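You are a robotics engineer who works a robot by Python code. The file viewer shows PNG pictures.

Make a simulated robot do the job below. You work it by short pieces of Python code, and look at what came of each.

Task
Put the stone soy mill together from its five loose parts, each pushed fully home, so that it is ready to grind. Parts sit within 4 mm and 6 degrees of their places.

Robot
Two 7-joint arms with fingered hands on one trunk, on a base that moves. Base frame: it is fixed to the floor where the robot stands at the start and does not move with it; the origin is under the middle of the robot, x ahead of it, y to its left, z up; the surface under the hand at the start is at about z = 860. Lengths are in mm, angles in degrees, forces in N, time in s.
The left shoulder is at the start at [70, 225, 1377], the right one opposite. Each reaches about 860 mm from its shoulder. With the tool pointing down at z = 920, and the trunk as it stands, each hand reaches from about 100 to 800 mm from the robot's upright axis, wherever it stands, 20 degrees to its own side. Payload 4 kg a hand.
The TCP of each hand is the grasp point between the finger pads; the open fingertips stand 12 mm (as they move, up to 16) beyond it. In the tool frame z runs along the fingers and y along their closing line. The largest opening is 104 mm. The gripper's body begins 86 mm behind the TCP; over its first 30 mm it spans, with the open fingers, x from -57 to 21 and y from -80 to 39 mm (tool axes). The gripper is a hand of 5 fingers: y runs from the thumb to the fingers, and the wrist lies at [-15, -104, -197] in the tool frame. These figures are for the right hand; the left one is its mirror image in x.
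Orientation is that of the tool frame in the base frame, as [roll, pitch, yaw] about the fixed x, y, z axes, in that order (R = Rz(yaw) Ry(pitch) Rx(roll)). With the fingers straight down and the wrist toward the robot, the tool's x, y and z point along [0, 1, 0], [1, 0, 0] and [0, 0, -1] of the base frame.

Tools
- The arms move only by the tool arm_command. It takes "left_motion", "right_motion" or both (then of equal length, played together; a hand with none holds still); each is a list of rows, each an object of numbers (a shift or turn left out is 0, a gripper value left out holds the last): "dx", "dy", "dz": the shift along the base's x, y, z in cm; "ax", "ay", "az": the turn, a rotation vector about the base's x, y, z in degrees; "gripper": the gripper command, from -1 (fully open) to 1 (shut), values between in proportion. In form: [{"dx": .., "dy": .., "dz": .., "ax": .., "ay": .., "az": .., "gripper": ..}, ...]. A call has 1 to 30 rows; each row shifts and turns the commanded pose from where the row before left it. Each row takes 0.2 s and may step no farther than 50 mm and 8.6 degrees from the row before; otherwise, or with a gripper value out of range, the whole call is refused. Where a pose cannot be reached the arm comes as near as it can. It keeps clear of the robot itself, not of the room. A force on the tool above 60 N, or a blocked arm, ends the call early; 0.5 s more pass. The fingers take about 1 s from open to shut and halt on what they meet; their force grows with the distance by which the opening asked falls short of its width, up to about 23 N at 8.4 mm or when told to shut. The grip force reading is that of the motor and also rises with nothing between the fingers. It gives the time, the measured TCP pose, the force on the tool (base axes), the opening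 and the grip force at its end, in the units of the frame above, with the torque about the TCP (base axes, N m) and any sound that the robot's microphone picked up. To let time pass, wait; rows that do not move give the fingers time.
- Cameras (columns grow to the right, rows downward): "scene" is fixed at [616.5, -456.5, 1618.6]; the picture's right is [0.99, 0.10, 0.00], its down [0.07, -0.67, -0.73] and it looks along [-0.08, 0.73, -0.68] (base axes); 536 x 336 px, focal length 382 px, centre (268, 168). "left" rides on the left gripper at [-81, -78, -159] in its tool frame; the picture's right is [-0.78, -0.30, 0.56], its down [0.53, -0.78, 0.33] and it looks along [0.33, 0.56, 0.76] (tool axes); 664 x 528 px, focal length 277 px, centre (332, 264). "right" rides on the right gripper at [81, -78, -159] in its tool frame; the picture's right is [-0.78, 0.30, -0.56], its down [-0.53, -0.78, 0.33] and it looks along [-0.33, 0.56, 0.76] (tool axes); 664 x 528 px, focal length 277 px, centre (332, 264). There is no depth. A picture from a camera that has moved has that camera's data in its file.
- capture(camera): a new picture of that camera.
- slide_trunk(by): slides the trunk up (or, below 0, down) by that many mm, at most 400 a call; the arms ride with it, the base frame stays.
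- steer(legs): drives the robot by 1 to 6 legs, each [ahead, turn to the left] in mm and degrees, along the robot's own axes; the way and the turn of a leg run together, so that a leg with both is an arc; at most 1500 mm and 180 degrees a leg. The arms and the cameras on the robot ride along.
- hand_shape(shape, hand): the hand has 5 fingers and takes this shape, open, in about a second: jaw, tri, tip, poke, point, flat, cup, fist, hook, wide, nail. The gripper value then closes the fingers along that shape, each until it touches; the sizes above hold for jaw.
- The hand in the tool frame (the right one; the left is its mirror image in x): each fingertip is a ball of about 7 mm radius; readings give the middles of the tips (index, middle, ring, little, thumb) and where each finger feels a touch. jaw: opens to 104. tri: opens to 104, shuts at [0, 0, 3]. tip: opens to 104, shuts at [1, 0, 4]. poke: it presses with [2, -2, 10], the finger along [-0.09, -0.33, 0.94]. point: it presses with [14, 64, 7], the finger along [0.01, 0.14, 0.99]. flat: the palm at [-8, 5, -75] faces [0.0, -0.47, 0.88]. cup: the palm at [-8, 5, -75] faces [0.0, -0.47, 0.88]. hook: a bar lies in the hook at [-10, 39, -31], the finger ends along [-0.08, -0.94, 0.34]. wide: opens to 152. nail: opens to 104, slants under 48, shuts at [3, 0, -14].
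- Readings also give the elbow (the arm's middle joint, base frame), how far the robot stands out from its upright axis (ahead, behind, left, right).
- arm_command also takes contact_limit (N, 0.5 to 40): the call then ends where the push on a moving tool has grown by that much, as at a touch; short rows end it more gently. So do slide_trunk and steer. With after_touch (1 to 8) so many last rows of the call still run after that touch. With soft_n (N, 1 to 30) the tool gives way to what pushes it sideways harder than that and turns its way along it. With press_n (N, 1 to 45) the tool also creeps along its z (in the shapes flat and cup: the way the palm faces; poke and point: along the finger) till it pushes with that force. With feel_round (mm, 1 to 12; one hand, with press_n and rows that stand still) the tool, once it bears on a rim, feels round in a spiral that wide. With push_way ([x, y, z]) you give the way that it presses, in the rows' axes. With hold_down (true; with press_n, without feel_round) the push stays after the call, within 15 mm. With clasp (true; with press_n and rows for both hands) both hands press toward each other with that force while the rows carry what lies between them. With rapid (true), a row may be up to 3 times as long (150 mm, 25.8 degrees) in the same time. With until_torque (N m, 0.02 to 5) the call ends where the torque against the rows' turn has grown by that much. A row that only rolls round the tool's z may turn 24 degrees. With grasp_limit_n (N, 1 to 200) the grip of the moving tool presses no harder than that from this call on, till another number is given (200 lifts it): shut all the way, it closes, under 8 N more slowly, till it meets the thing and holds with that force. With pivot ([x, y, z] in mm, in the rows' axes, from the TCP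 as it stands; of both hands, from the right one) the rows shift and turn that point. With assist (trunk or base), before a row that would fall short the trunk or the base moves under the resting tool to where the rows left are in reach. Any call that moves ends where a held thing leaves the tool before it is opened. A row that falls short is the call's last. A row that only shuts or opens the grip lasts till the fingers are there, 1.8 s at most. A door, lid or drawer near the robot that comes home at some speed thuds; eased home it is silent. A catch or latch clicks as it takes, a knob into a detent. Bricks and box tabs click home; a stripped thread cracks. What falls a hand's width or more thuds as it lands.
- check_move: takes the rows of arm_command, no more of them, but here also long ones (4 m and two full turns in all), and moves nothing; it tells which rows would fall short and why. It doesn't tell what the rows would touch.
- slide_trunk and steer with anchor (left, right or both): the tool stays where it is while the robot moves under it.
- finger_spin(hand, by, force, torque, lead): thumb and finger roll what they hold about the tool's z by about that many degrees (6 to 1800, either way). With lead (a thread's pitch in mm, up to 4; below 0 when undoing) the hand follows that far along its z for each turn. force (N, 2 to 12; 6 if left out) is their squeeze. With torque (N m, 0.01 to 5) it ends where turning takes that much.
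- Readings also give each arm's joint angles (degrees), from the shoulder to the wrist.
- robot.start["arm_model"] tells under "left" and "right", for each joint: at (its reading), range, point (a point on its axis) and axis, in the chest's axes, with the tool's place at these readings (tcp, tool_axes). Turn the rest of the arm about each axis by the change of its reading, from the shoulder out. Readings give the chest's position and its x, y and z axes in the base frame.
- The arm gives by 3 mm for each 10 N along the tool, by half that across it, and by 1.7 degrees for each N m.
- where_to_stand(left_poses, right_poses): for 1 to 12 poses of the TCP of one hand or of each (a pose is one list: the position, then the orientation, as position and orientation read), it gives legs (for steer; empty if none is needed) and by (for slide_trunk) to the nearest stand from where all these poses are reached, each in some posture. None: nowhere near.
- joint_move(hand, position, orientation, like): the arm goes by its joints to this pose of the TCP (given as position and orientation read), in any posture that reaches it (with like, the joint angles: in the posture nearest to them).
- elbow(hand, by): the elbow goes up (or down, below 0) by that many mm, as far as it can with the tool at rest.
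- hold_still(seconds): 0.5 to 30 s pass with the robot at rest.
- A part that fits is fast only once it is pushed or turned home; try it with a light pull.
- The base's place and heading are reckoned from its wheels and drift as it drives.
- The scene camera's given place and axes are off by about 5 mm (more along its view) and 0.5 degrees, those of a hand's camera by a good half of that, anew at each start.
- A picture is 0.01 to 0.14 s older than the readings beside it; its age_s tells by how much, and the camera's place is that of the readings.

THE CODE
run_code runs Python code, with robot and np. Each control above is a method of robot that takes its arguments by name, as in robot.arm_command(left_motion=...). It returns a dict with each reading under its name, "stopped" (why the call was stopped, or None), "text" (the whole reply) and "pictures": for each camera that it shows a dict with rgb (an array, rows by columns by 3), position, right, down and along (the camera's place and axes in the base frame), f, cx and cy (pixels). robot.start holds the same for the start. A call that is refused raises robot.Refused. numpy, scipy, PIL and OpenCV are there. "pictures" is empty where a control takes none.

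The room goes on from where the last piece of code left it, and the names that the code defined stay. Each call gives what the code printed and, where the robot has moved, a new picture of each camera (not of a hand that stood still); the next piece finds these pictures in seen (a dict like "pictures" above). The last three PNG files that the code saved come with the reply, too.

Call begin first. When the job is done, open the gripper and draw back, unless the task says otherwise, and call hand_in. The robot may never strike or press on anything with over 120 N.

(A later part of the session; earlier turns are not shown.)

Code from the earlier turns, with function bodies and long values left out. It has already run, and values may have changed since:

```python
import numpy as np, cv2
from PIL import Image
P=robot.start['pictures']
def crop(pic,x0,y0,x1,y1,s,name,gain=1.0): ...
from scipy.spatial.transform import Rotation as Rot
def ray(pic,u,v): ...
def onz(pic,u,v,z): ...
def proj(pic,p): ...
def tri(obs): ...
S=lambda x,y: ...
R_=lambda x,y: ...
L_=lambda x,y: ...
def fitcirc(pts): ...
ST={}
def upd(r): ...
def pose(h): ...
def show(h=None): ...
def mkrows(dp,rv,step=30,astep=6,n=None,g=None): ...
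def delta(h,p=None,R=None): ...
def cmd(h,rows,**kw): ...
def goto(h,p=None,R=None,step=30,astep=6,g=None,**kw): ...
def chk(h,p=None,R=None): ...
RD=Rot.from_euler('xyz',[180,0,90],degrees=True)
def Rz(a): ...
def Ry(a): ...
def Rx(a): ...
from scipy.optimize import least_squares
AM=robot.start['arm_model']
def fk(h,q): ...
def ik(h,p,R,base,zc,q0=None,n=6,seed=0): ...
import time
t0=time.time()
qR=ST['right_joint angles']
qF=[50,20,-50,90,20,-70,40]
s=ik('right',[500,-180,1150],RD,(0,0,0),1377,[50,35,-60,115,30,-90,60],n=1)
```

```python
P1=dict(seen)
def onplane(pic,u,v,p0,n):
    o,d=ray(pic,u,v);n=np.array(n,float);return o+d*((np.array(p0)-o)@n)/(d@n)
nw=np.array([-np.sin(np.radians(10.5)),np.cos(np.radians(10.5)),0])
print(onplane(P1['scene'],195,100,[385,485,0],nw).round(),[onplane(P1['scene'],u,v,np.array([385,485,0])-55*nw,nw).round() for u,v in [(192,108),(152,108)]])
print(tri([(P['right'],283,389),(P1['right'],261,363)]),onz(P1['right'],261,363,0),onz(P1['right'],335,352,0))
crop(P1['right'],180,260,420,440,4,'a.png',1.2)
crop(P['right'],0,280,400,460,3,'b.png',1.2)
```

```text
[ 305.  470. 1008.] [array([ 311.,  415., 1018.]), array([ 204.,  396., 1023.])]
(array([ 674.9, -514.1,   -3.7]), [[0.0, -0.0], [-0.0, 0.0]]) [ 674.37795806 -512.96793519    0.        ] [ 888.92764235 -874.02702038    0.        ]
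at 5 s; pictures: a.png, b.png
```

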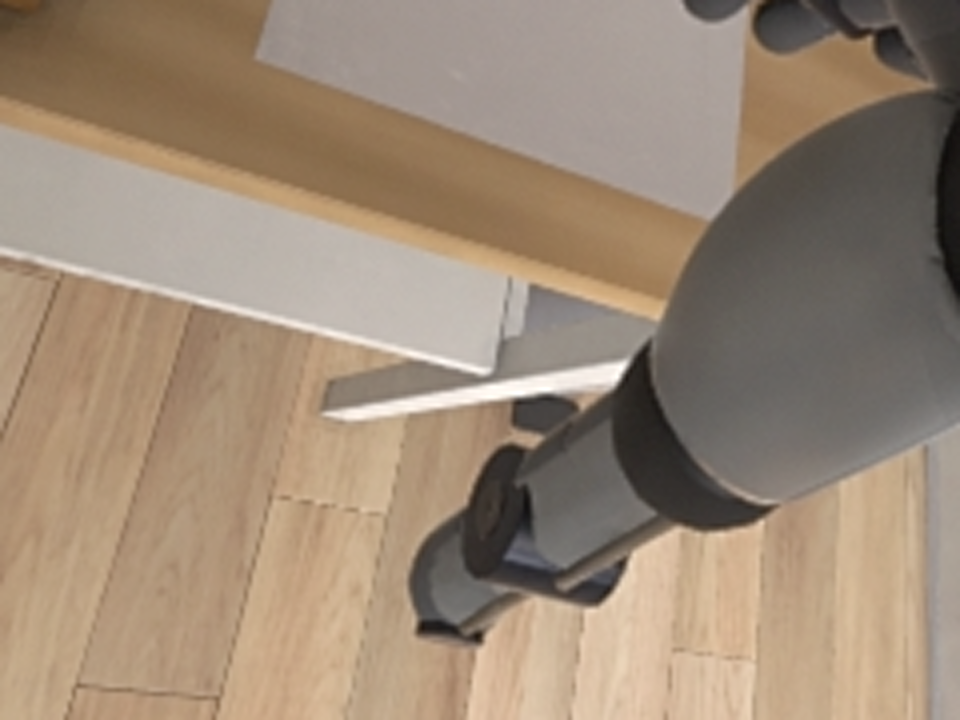

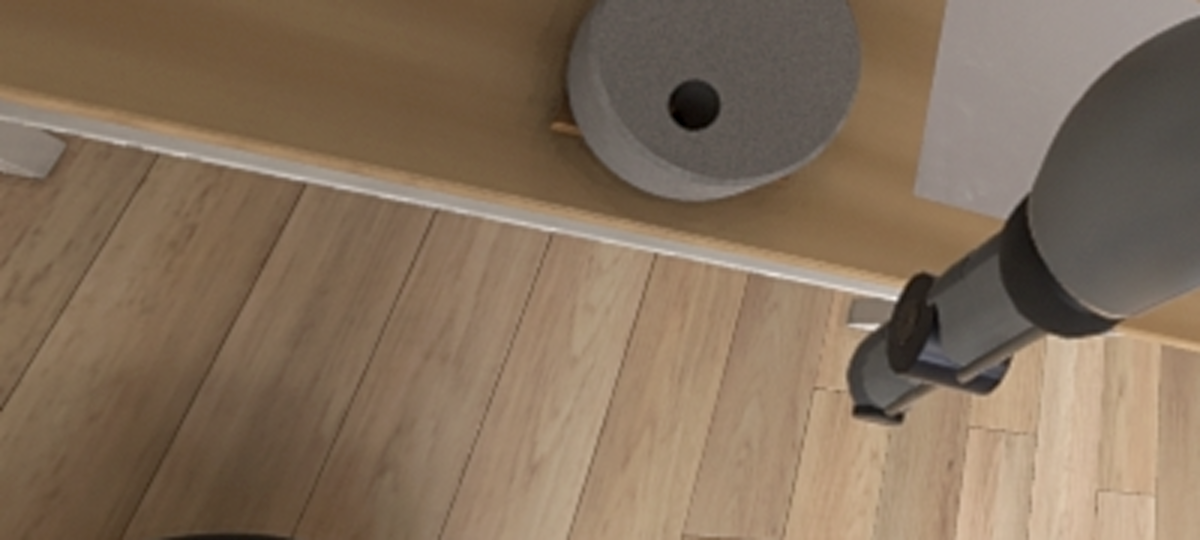

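```python
r=upd(robot.steer(legs=[[0,-22]]));print(r['text'])
def world(h,q):
    t,Rm,pts=fk(h,q)
    C=np.array(ST['chest axes']).T;o=np.array(ST['chest position'])
    return C@t+o,Rot.from_matrix(C@Rm),(C@pts.T).T+o
for q in [ST['left_joint angles'],[5,15,5,115,20,-100,5],[-20,8,0,100,10,-80,0],[-25,5,0,70,0,-50,0],[-20,2,0,40,0,-10,0],[-15,1,0,28,0,0,0]]:
    t,Rm,pts=world('left',q);print(q,t.round(),Rm.as_euler('xyz',degrees=True).round(),'elb',pts[3].round(),'wr',pts[5].round(),'cam',(t+Rm.apply([-81,-78,-159])).round())
```

```text
time_s: 7.5
left_position: [599.2, 119.4, 1195.4]
left_orientation: [-180.0, 0.0, 67.8]
left_contact_force: [0.2, -0.7, 0.5]
left_ft_torque: [0.02, -0.01, 0.02]
left_finger_gap: 103.3
left_finger_force: 0.0
left_shape: jaw
left_fingertips: [[-6.3, 57.5, 2.6], [10.8, 59.3, 3.8], [27.9, 60.1, 0.1], [43.8, 56.7, -19.2], [-0.2, -58.5, 1.4]]
left_joint angles: [30.1, 25.9, 8.8, 119.3, 29.1, -113.1, 5.9]
left_elbow: [358.5, 252.5, 1131.1]
right_position: [395.7, -356.4, 1149.1]
right_orientation: [-179.9, -0.1, 67.8]
right_contact_force: [-0.1, -0.6, 0.3]
right_ft_torque: [-0.01, -0.05, 0.02]
right_finger_gap: 103.9
right_finger_force: 0.2
right_shape: jaw
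right_fingertips: [[6.2, 57.4, 3.0], [-11.6, 58.9, 3.8], [-28.0, 59.4, 0.5], [-43.7, 56.7, -18.6], [-0.4, -58.9, 1.6]]
right_joint angles: [60.6, 51.0, -62.2, 125.5, 43.5, -88.4, 64.9]
right_elbow: [68.1, -534.2, 1276.7]
trunk travel left (down, up): [-874.0, 66.0]
robot x, y, heading: [-5.0, 0.6, -22.6]
stands out: [585.0, 270.0, 438.0, 544.0]
chest position: [0.2, 0.2, 1378.8]
chest axes: [[0.9259, -0.3778, -0.0001], [0.3778, 0.9259, 0.0001], [0.0001, -0.0001, 1.0]]
[30.1, 25.9, 8.8, 119.3, 29.1, -113.1, 5.9] [ 598.  120. 1195.] [-180.    0.   68.] elb [ 358.  256. 1133.] wr [ 508.  173. 1393.] cam [ 496.   74. 1355.]
[5, 15, 5, 115, 20, -100, 5] [510.  90. 987.] [-163.    4.   69.] elb [ 227.  245. 1064.] wr [ 481.  135. 1204.] cam [ 459.   38. 1167.]
[-20, 8, 0, 100, 10, -80, 0] [316. 133. 772.] [-143.    2.   67.] elb [  81.  260. 1065.] wr [359. 141. 991.] cam [318.  52. 949.]
[-25, 5, 0, 70, 0, -50, 0] [194. 211. 623.] [-138.   -5.   66.] elb [  49.  254. 1072.] wr [243. 187. 840.] cam [200. 105. 786.]
[-20, 2, 0, 40, 0, -10, 0] [151. 195. 541.] [-153.   -2.   67.] elb [  67.  228. 1062.] wr [151. 203. 764.] cam [120. 114. 715.]
[-15, 1, 0, 28, 0, 0, 0] [149. 182. 526.] [-156.   -1.   68.] elb [  91.  212. 1055.] wr [139. 198. 749.] cam [111. 107. 701.]
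at 7 s; pictures: scene, right, left
```

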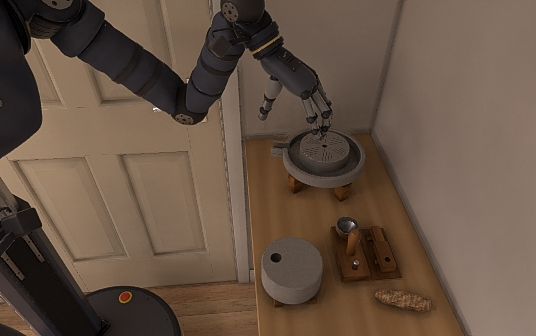

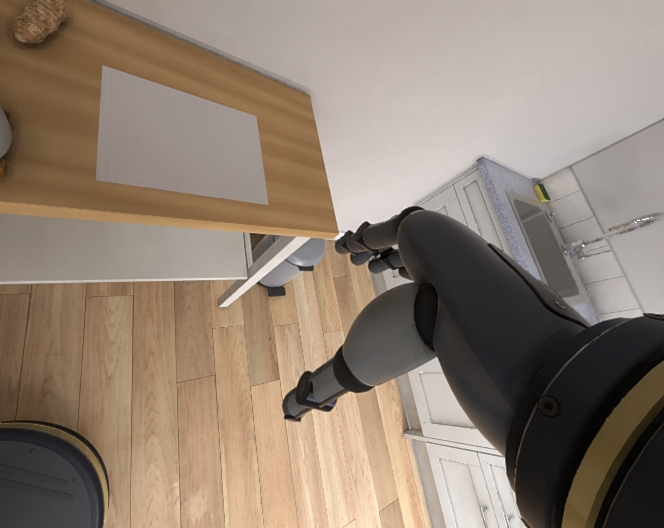

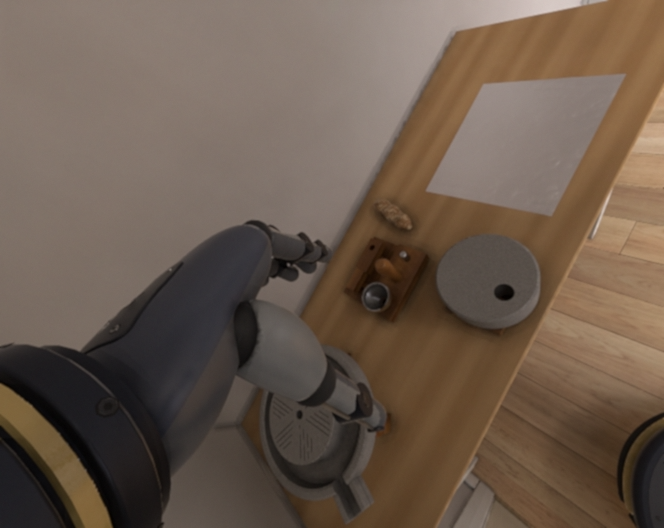

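```python
E=lambda *a:Rot.from_euler('xyz',a,degrees=True)
for p,o in [([460,110,1030],(-160,0,68)),([316,133,800],(-143,0,68)),([194,205,623],(-140,0,68))]:
    r=goto('left',p,E(*o),step=35);show('left');print(ST['left_elbow'],ST['stands out'],ST['chest position'])
    if r['stopped']:break
```

```text
left [459.5, 109.3, 1031.4] [-159.9, 0.1, 68.1] F [-0.3, -1.0, 0.1] T [-0.04, 0.04, -0.01] gap 103.3 gf 0.0 J [4.6, 39.9, -9.3, 127.9, 36.7, -102.4, 30.6]
t 9.4 stopped None
[262.7, 362.1, 1126.6] [576.0, 270.0, 513.0, 544.0] [-0.5, 1.2, 1377.5]
left [318.1, 134.3, 796.8] [-143.2, -0.1, 68.0] F [-0.4, -0.8, 0.9] T [0.03, 0.0, 0.01] gap 103.7 gf 0.1 J [-15.9, 32.2, -22.9, 105.9, 21.7, -77.6, 28.5]
t 11.4 stopped None
[158.0, 360.1, 1099.3] [576.0, 270.0, 472.0, 544.0] [-0.5, 0.9, 1377.5]
left [192.5, 204.1, 625.9] [-139.8, 0.5, 68.0] F [1.0, -0.8, 0.0] T [-0.01, -0.02, 0.0] gap 103.7 gf 0.1 J [-21.9, 24.5, -28.1, 71.6, 16.8, -44.1, 22.9]
t 13.3 stopped None
[110.9, 337.4, 1090.1] [576.0, 270.0, 428.0, 544.0] [-0.3, 1.1, 1377.5]
at 13 s; pictures: scene, left
```

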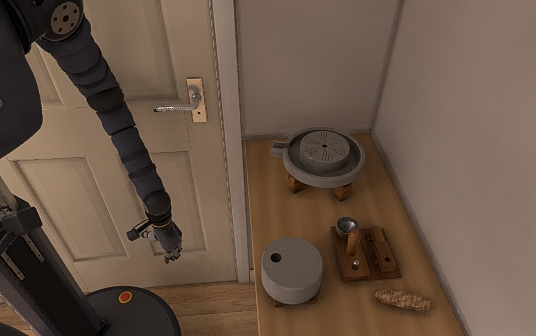

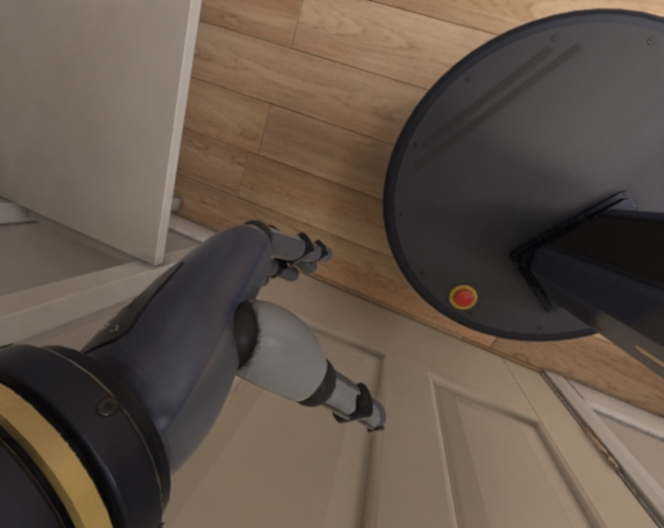

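```python
q=[-17,0,0,30,0,0,0]
t,Rm,pts=world('left',q)
try:
    r=upd(robot.joint_move(hand='left',position=t.tolist(),orientation=Rm.as_euler('xyz',degrees=True).tolist(),like=q))
except Exception as e: print(e)
show('left');print(ST['left_elbow'],ST['stands out'],ST['chest position'])
nf=np.array([np.cos(np.radians(11)),np.sin(np.radians(11)),0])
print([onplane(P1['right'],u,v,[555,0,0],nf).round() for u,v in [(180,322),(303,353)]])
```

```text
left [133.0, 174.0, 527.1] [-155.9, 0.2, 67.9] F [0.3, 0.5, 0.5] T [0.01, -0.01, 0.02] gap 103.7 gf 0.1 J [-16.7, 0.2, -0.5, 29.2, -4.8, 0.4, 5.5]
t 15.1 stopped None
[81.8, 210.5, 1056.7] [577.0, 270.0, 308.0, 544.0] [0.1, -0.0, 1378.8]
[array([ 577., -111.,  530.]), array([ 641., -442.,  557.])]
at 15 s; pictures: scene, left
```

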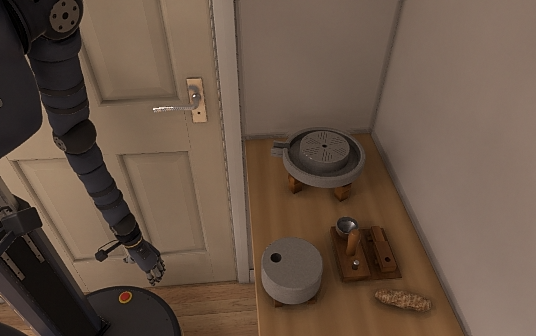

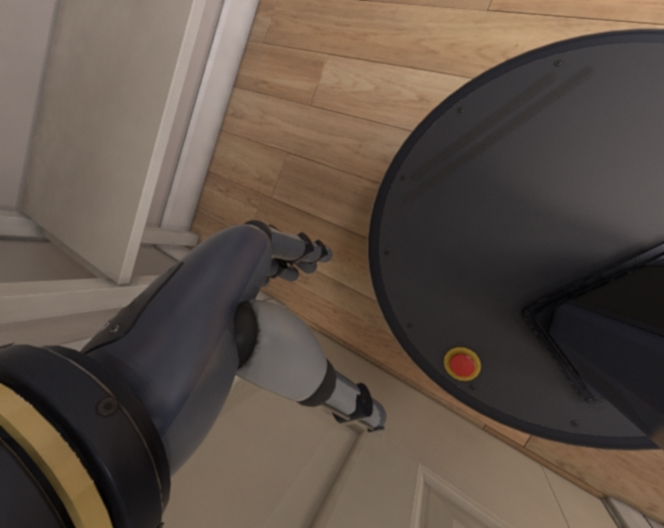

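```python
r=upd(robot.steer(legs=[[0,35],[230,0],[0,4.5]]));print(r['text'])
```

```text
time_s: 19.6
left_position: [213.0, 270.9, 527.2]
left_orientation: [-155.9, 0.1, 108.2]
left_contact_force: [0.7, -0.3, -0.2]
left_ft_torque: [0.0, 0.02, -0.01]
left_finger_gap: 103.7
left_finger_force: 0.1
left_shape: jaw
left_fingertips: [[-6.3, 57.5, 2.6], [10.8, 59.3, 3.8], [27.9, 60.1, 0.1], [43.8, 56.7, -19.2], [-0.2, -58.5, 1.4]]
left_joint angles: [-16.5, 0.2, -0.5, 29.0, -4.8, 0.4, 5.5]
left_elbow: [148.6, 265.2, 1054.5]
right_position: [753.9, 35.5, 1149.9]
right_orientation: [-179.9, -0.2, 108.1]
right_contact_force: [-0.2, 0.3, 0.4]
right_ft_torque: [-0.01, -0.01, -0.02]
right_finger_gap: 103.9
right_finger_force: 0.0
right_shape: jaw
right_fingertips: [[6.2, 57.4, 3.0], [-11.6, 58.9, 3.8], [-28.0, 59.4, 0.5], [-43.7, 56.7, -18.6], [-0.4, -58.9, 1.6]]
right_joint angles: [60.6, 50.9, -62.1, 125.5, 43.5, -88.5, 64.8]
right_elbow: [624.1, -309.6, 1280.1]
trunk travel left (down, up): [-874.0, 66.0]
robot x, y, heading: [220.9, 54.7, 18.0]
stands out: [577.0, 270.0, 308.0, 544.0]
chest position: [224.4, 53.8, 1379.1]
chest axes: [[0.9511, 0.3088, -0.0003], [-0.3088, 0.9511, 0.0001], [0.0003, 0.0, 1.0]]
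at 20 s; pictures: scene, right, left
```

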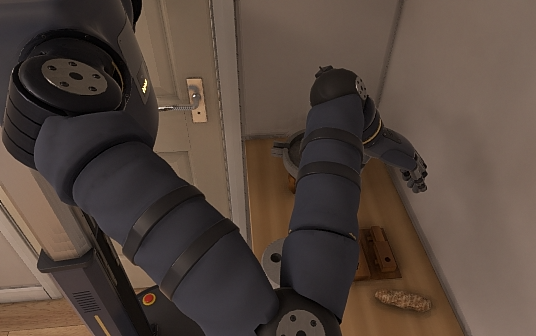

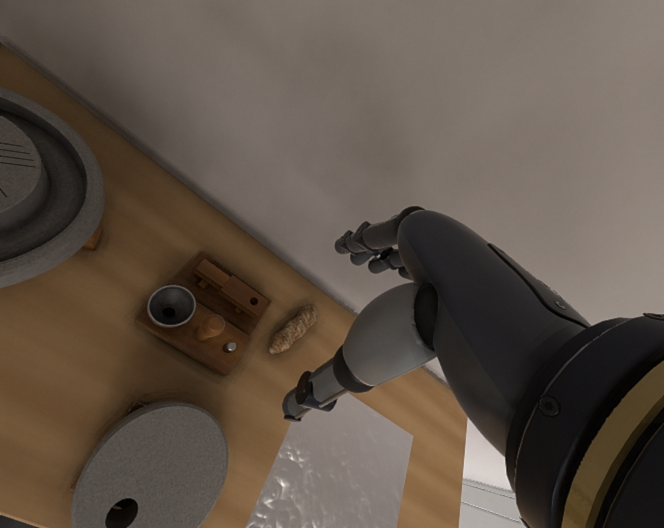

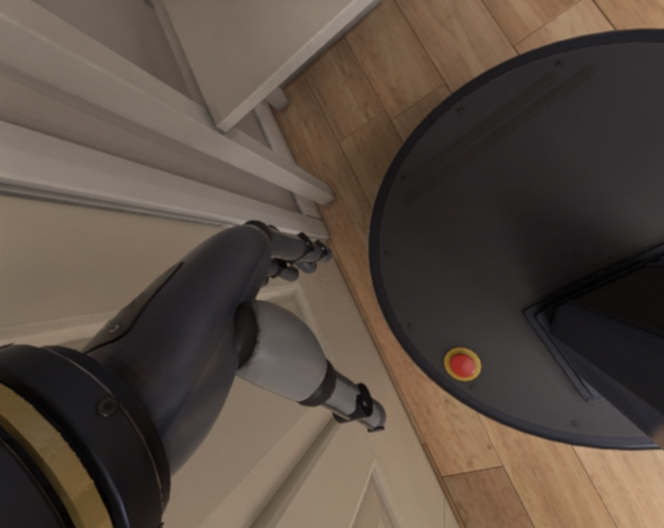

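```python
V={}
def view(name,cam='right'):
    r=upd(robot.capture(camera=cam));pic=dict(r['pictures'][cam]);pic['tcp']=pose('right');V[name]=pic;return pic
def full(pic,name,s=1.6,gain=1.4):
    crop(pic,0,0,pic['rgb'].shape[1],pic['rgb'].shape[0],s,name,gain)
view('v0')
goto('right',[735,10,1000],Rz(10)*RD);show('right');view('v1')
goto('right',[770,20,1000],Rz(55)*RD);show('right');view('v2')
goto('right',[730,40,1000],Rz(-20)*RD);show('right');view('v3')
full(V['v1'],'a.png');full(V['v2'],'b.png');full(V['v3'],'c.png')
```

```text
right [734.2, 10.8, 1000.8] [-179.9, -0.1, 99.8] F [0.5, 0.8, 0.4] T [0.01, 0.04, 0.0] gap 103.9 gf 0.0 J [42.3, 51.6, -70.7, 121.1, 19.9, -78.0, 78.0]
t 21.2 stopped None
right [773.0, 20.0, 998.6] [180.0, 0.3, 145.2] F [0.3, -0.2, 1.2] T [0.0, 0.0, 0.01] gap 103.9 gf 0.1 J [55.0, 57.7, -79.3, 106.8, 54.7, -41.6, 19.2]
t 23.2 stopped None
right [728.7, 39.9, 1000.1] [179.7, 0.0, 70.1] F [0.1, -0.3, -0.2] T [0.01, -0.03, 0.03] gap 103.9 gf 0.1 J [41.8, 35.5, -68.6, 114.8, 14.7, -105.5, 100.2]
t 26.4 stopped None
at 26 s; pictures: scene, right, a.png, b.png, c.png
```

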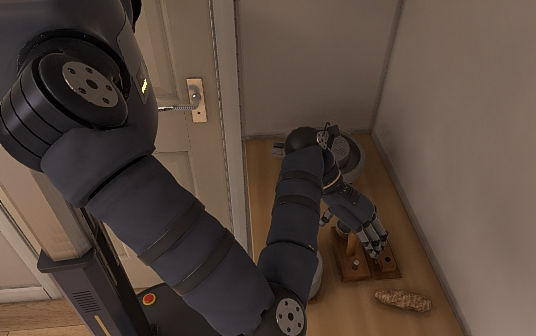

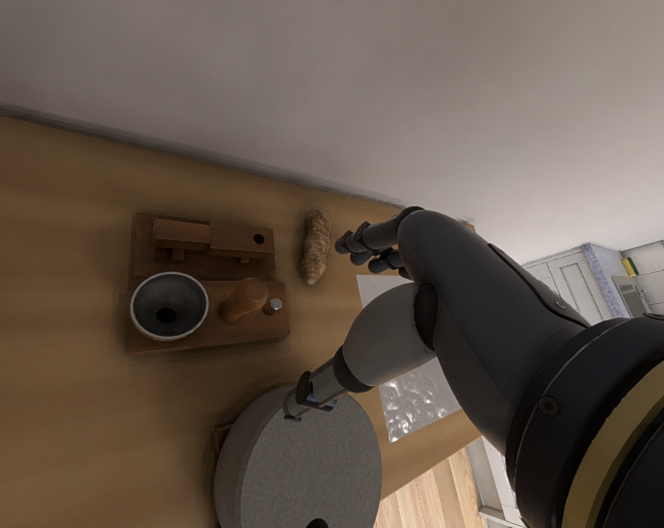

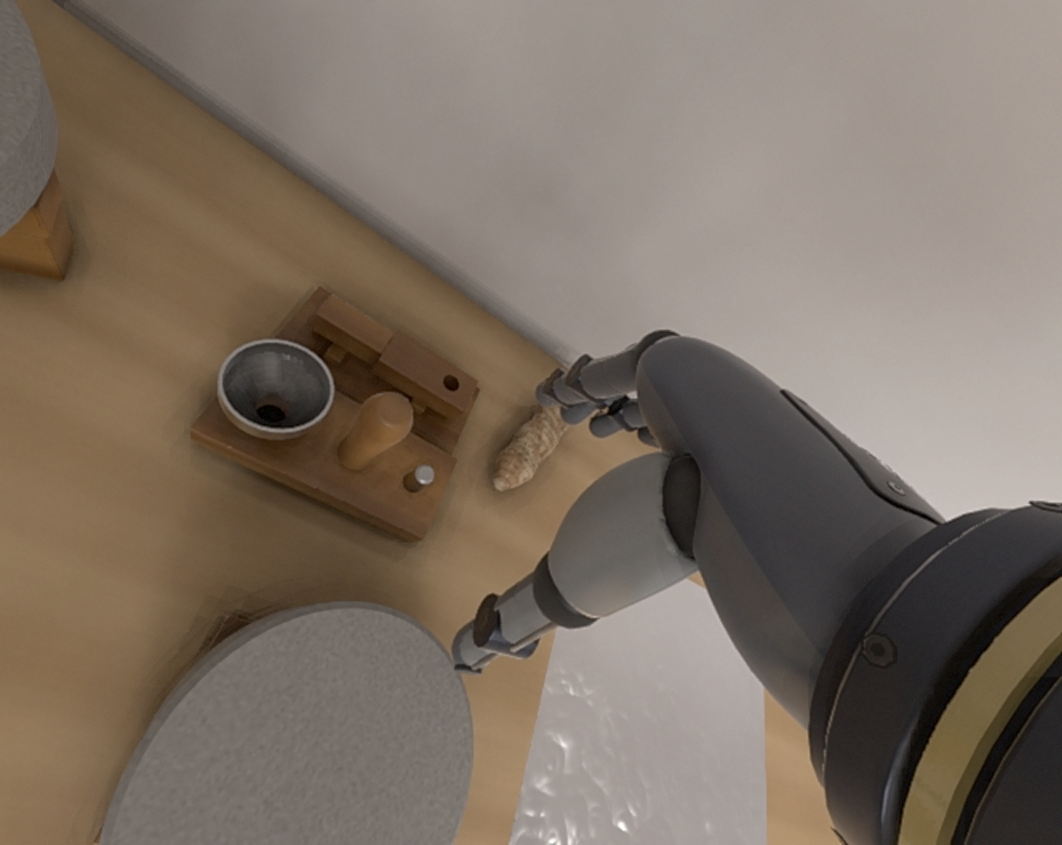

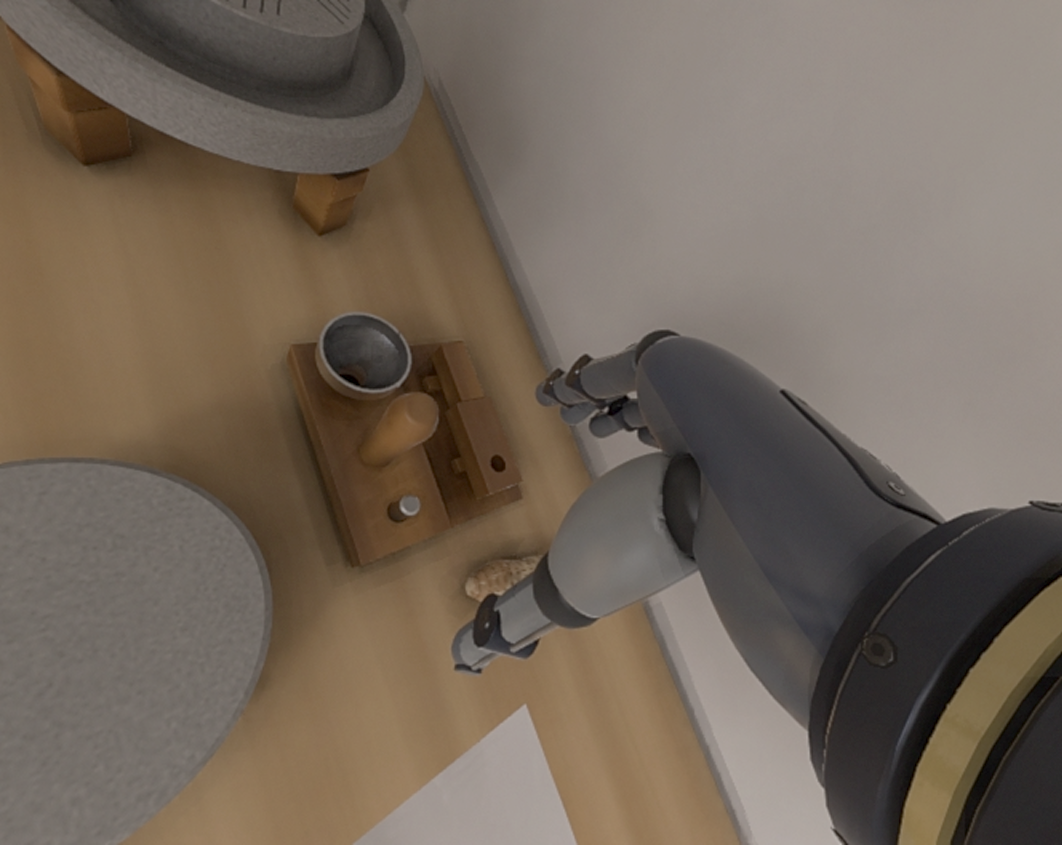

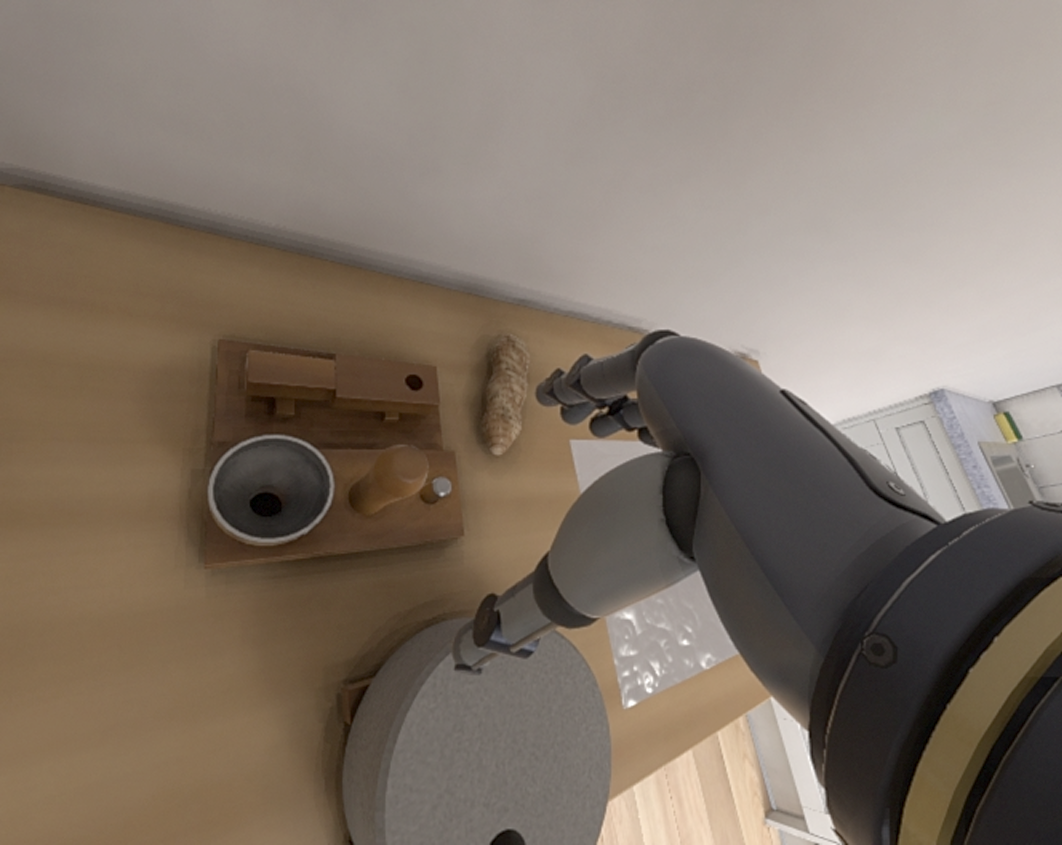

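```python
Rv=Rz(10)*Ry(30)*RD
print(chk('right',[790,-30,1000],Rv))
goto('right',[760,-30,1010],Rz(10)*RD)
goto('right',[790,-30,990],Rv);show('right');view('v4');print(V['v4']['position'])
full(V['v4'],'a.png')
```

```text
every row is in reach
right fingertips at the last pose, as now bent (base frame): [[837.0, -16.0, 968.0], [840.0, -33.0, 967.0], [846.0, -49.0, 970.0], [856.0, -63.0, 988.0], [739.0, -40.0, 1028.0]]
right [791.1, -28.3, 990.1] [-149.8, 0.1, 100.0] F [0.6, 0.3, -0.5] T [-0.04, -0.03, 0.02] gap 103.9 gf 0.0 J [54.1, 45.8, -66.4, 89.2, 60.8, -81.6, 47.6]
t 29.4 stopped None
[ 789.7   55.  1167.2]
at 29 s; pictures: scene, right, a.png
```

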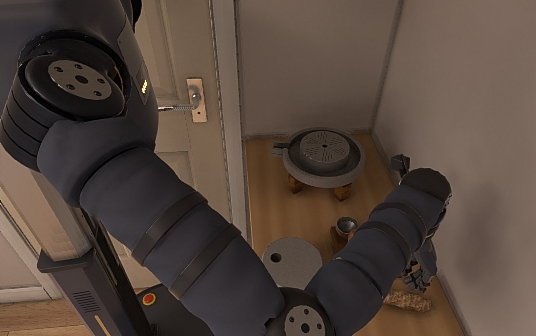

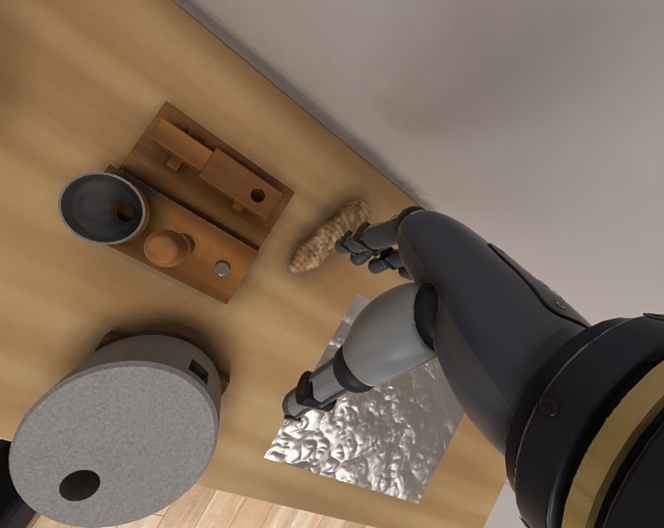

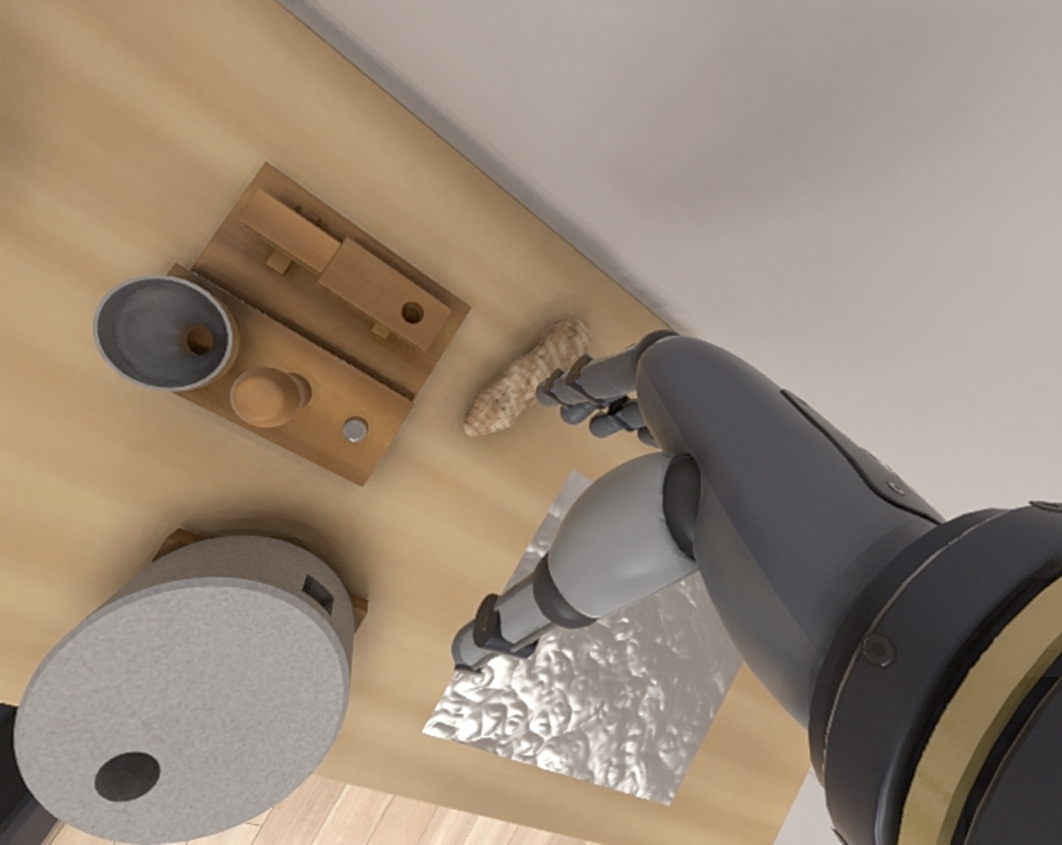

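```python
goto('right',[720,0,1070],Rz(10)*RD)
goto('right',[640,240,1070],Rz(10)*RD);show('right');view('m1');print(ST['right_elbow'])
goto('right',[690,290,1050],Rz(55)*RD);show('right');view('m2');print(ST['right_elbow'])
goto('right',[683,300,1030],Rz(15)*RD);show('right');view('m3');print(ST['right_elbow'])
full(V['m1'],'a.png');full(V['m2'],'b.png');full(V['m3'],'c.png')
```

```text
right [640.1, 239.3, 1069.5] [-179.9, 0.2, 99.7] F [-0.3, -0.1, -0.4] T [0.0, 0.02, -0.01] gap 103.9 gf 0.0 J [54.8, 8.2, -77.8, 108.5, 19.4, -108.5, 88.5]
t 33.4 stopped None
[628.3, -81.5, 1194.9]
right [690.6, 291.3, 1049.5] [180.0, -0.2, 145.1] F [-0.3, 0.1, 0.0] T [0.01, 0.03, -0.04] gap 103.9 gf 0.2 J [62.2, 15.1, -79.8, 96.0, 38.6, -66.8, 44.4]
t 35.6 stopped None
[650.3, -114.0, 1230.0]
right [682.6, 298.7, 1030.1] [-179.8, -0.1, 104.8] F [-0.1, 0.3, -0.1] T [0.01, -0.04, 0.04] gap 103.9 gf 0.0 J [56.0, 2.6, -79.0, 90.0, 18.9, -93.0, 81.3]
t 37.3 stopped None
[619.8, -48.2, 1195.0]
at 37 s; pictures: scene, right, a.png, b.png, c.png
```

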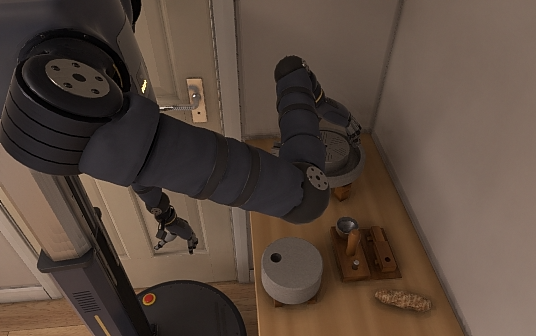

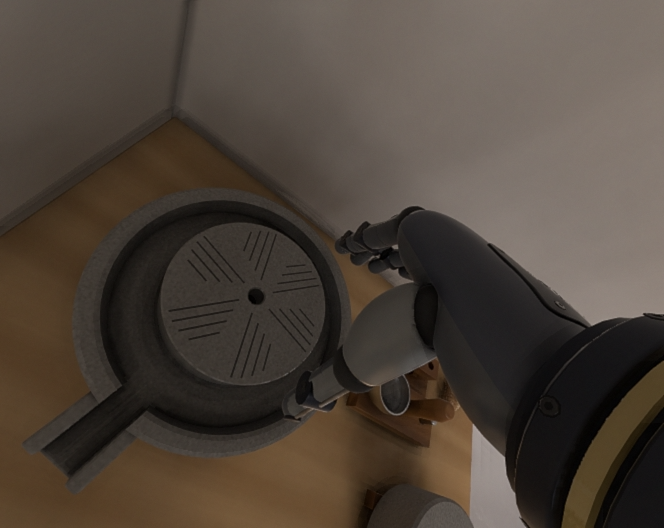

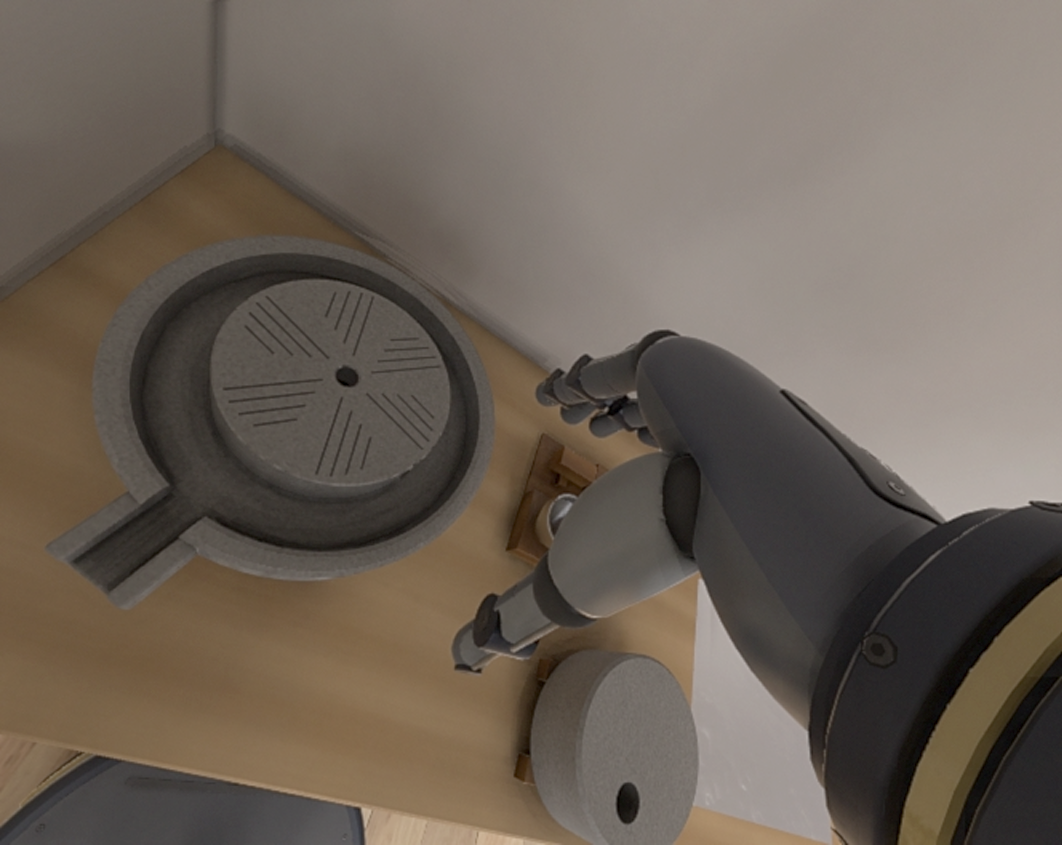

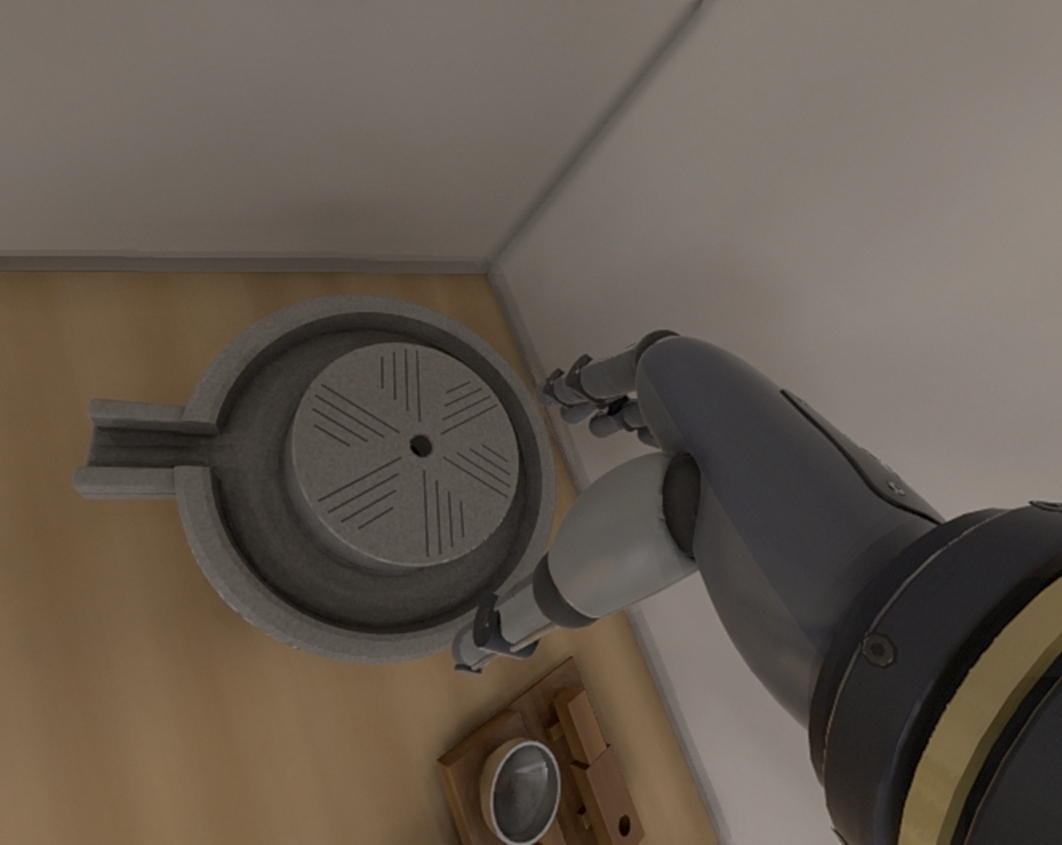

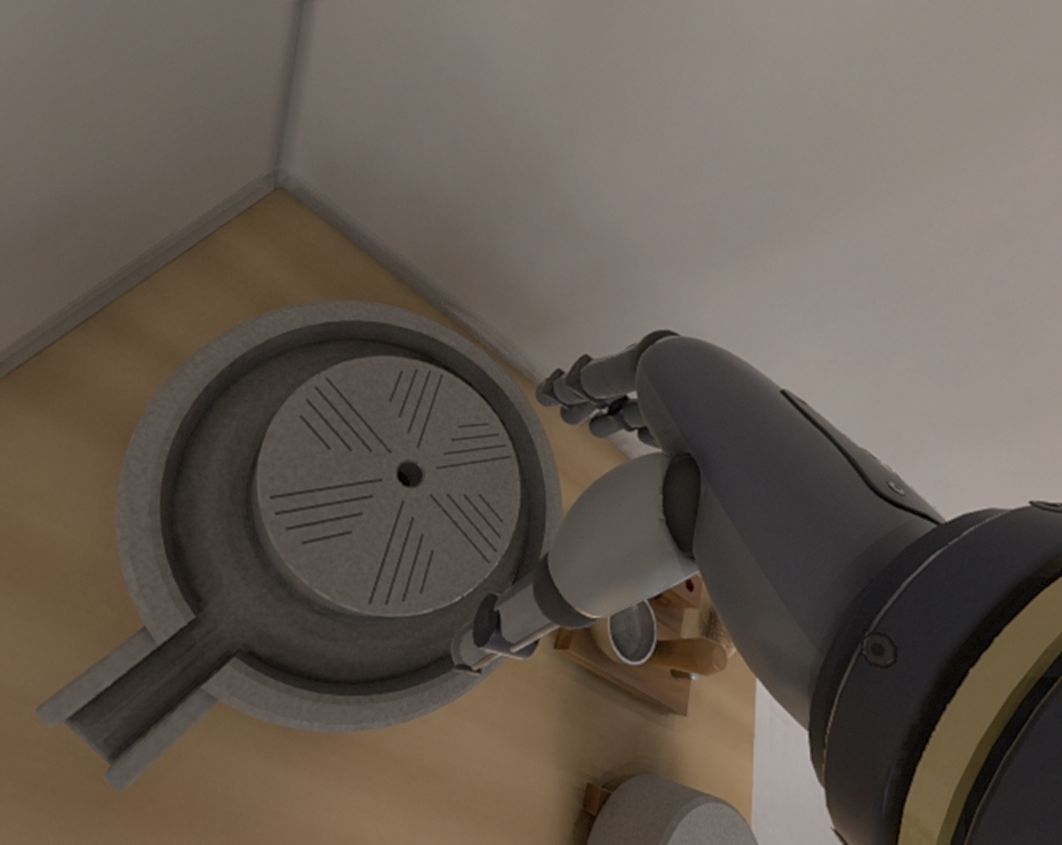

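```python
def blob(pic,u,v,rad,dark=True,ch=None):
    s=6;x0=int(u-rad);y0=int(v-rad);n=int(2*rad+1)
    im=pic['rgb'][max(y0,0):y0+n,max(x0,0):x0+n].astype(np.float32)
    g=im.mean(2) if ch is None else im@np.array(ch,np.float32)
    g=cv2.resize(g,None,fx=s,fy=s,interpolation=cv2.INTER_CUBIC)
    if not dark:g=-g
    bg=np.median(np.r_[g[0],g[-1],g[:,0],g[:,-1]])
    cy,cx=int((v-y0)*s),int((u-x0)*s)
    fg=np.median(g[cy-10:cy+10,cx-10:cx+10])
    m=(g<(bg*.55+fg*.45)).astype(np.uint8)
    nl,lab=cv2.connectedComponents(m);l=lab[cy,cx]
    c=max(cv2.findContours((lab==l).astype(np.uint8),cv2.RETR_EXTERNAL,cv2.CHAIN_APPROX_NONE)[0],key=len)
    e=cv2.fitEllipse(cv2.convexHull(c) if len(cv2.convexHull(c))>8 else c)
    return x0+(e[0][0]+.5)/s,y0+(e[0][1]+.5)/s,e[1][0]/s,e[1][1]/s
OB={}
def add(pt,vw,x,y,sc=1.6,rad=None,**kw):
    u,v=x/sc,y/sc
    if rad:
        b=blob(V[vw],u,v,rad,**kw);print(pt,vw,np.round([u,v],1),np.round(b,1));u,v=b[:2]
    OB.setdefault(pt,{})[vw]=(u,v)
for vw,x,y in [('v0',254*1.6,300*1.6),('v1',451,383),('v2',498,463),('v3',414,382),('v4',412,312),('m2',624,825)]: add('armhole',vw,x,y,rad=9)
for vw,x,y in [('v0',231*1.6,347*1.6),('v1',424,474),('v2',409,505),('v3',442,487),('v4',354,430)]: add('pin',vw,x,y,rad=10,dark=False,ch=[0,0,1])
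for vw,x,y in [('m1',347,376),('m2',420,446),('m3',409,473)]: add('bed',vw,x,y,rad=12)
for vw,x,y in [('v4',127,776),('m1',627,802)]: add('feed',vw,x,y,rad=26)
from PIL import ImageDraw
def zoom(pic,u,v,hw,s,name=None,gain=1.5,pts=None,hh=None,grid=0):
    hh=hh or hw
    x0=int(max(0,u-hw));y0=int(max(0,v-hh))
    im=pic['rgb'][y0:y0+2*hh,x0:x0+2*hw]
    im=cv2.resize(im,None,fx=s,fy=s,interpolation=cv2.INTER_CUBIC)
    im=Image.fromarray(np.clip(255*(im/255.)**(1/gain),0,255).astype(np.uint8))
    d=ImageDraw.Draw(im)
    if pts is not None:
        for p in np.reshape(pts,(-1,2)):
            x,y=(p[0]-x0)*s,(p[1]-y0)*s;d.ellipse([x-1.2,y-1.2,x+1.2,y+1.2],fill=(0,255,0))
    if name: im.save(name);print(name,'origin',x0,y0,'scale',s)
    return im
zoom(V['v1'],210,260,100,5,'a.png');zoom(V['v4'],180,205,125,4,'b.png');zoom(V['v2'],255,275,90,5,'c.png')
```

```text
armhole v0 [254. 300.] [254.  301.3   7.9   8.2]
armhole v1 [281.9 239.4] [282.  239.6   9.   11.3]
armhole v2 [311.2 289.4] [311.2 289.9   9.1  11.5]
armhole v3 [258.8 238.8] [258.9 239.1   9.6  11.8]
armhole v4 [257.5 195. ] [257.8 195.6  13.5  14.6]
armhole m2 [390.  515.6] [390.4 516.2   7.5  13.6]
pin v0 [231. 347.] [231.9 346.6   8.2   9.7]
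pin v1 [265.  296.2] [265.6 296.8  11.6  12.1]
pin v2 [255.6 315.6] [256.3 316.   13.1  13.3]
pin v3 [276.2 304.4] [276.4 304.1  11.4  12.9]
pin v4 [221.2 268.8] [221.7 269.7  13.7  14.4]
bed m1 [216.9 235. ] [217.  235.4  12.9  15.5]
bed m2 [262.5 278.8] [263.2 278.8  13.6  15.5]
bed m3 [255.6 295.6] [256.2 296.6  16.   17.7]
feed v4 [ 79.4 485. ] [ 79.7 485.5  29.5  42.7]
feed m1 [391.9 501.2] [392.3 502.1  14.7  26.1]
a.png origin 110 160 scale 5
b.png origin 55 80 scale 4
c.png origin 165 185 scale 5
at 37 s; pictures: a.png, b.png, c.png
```

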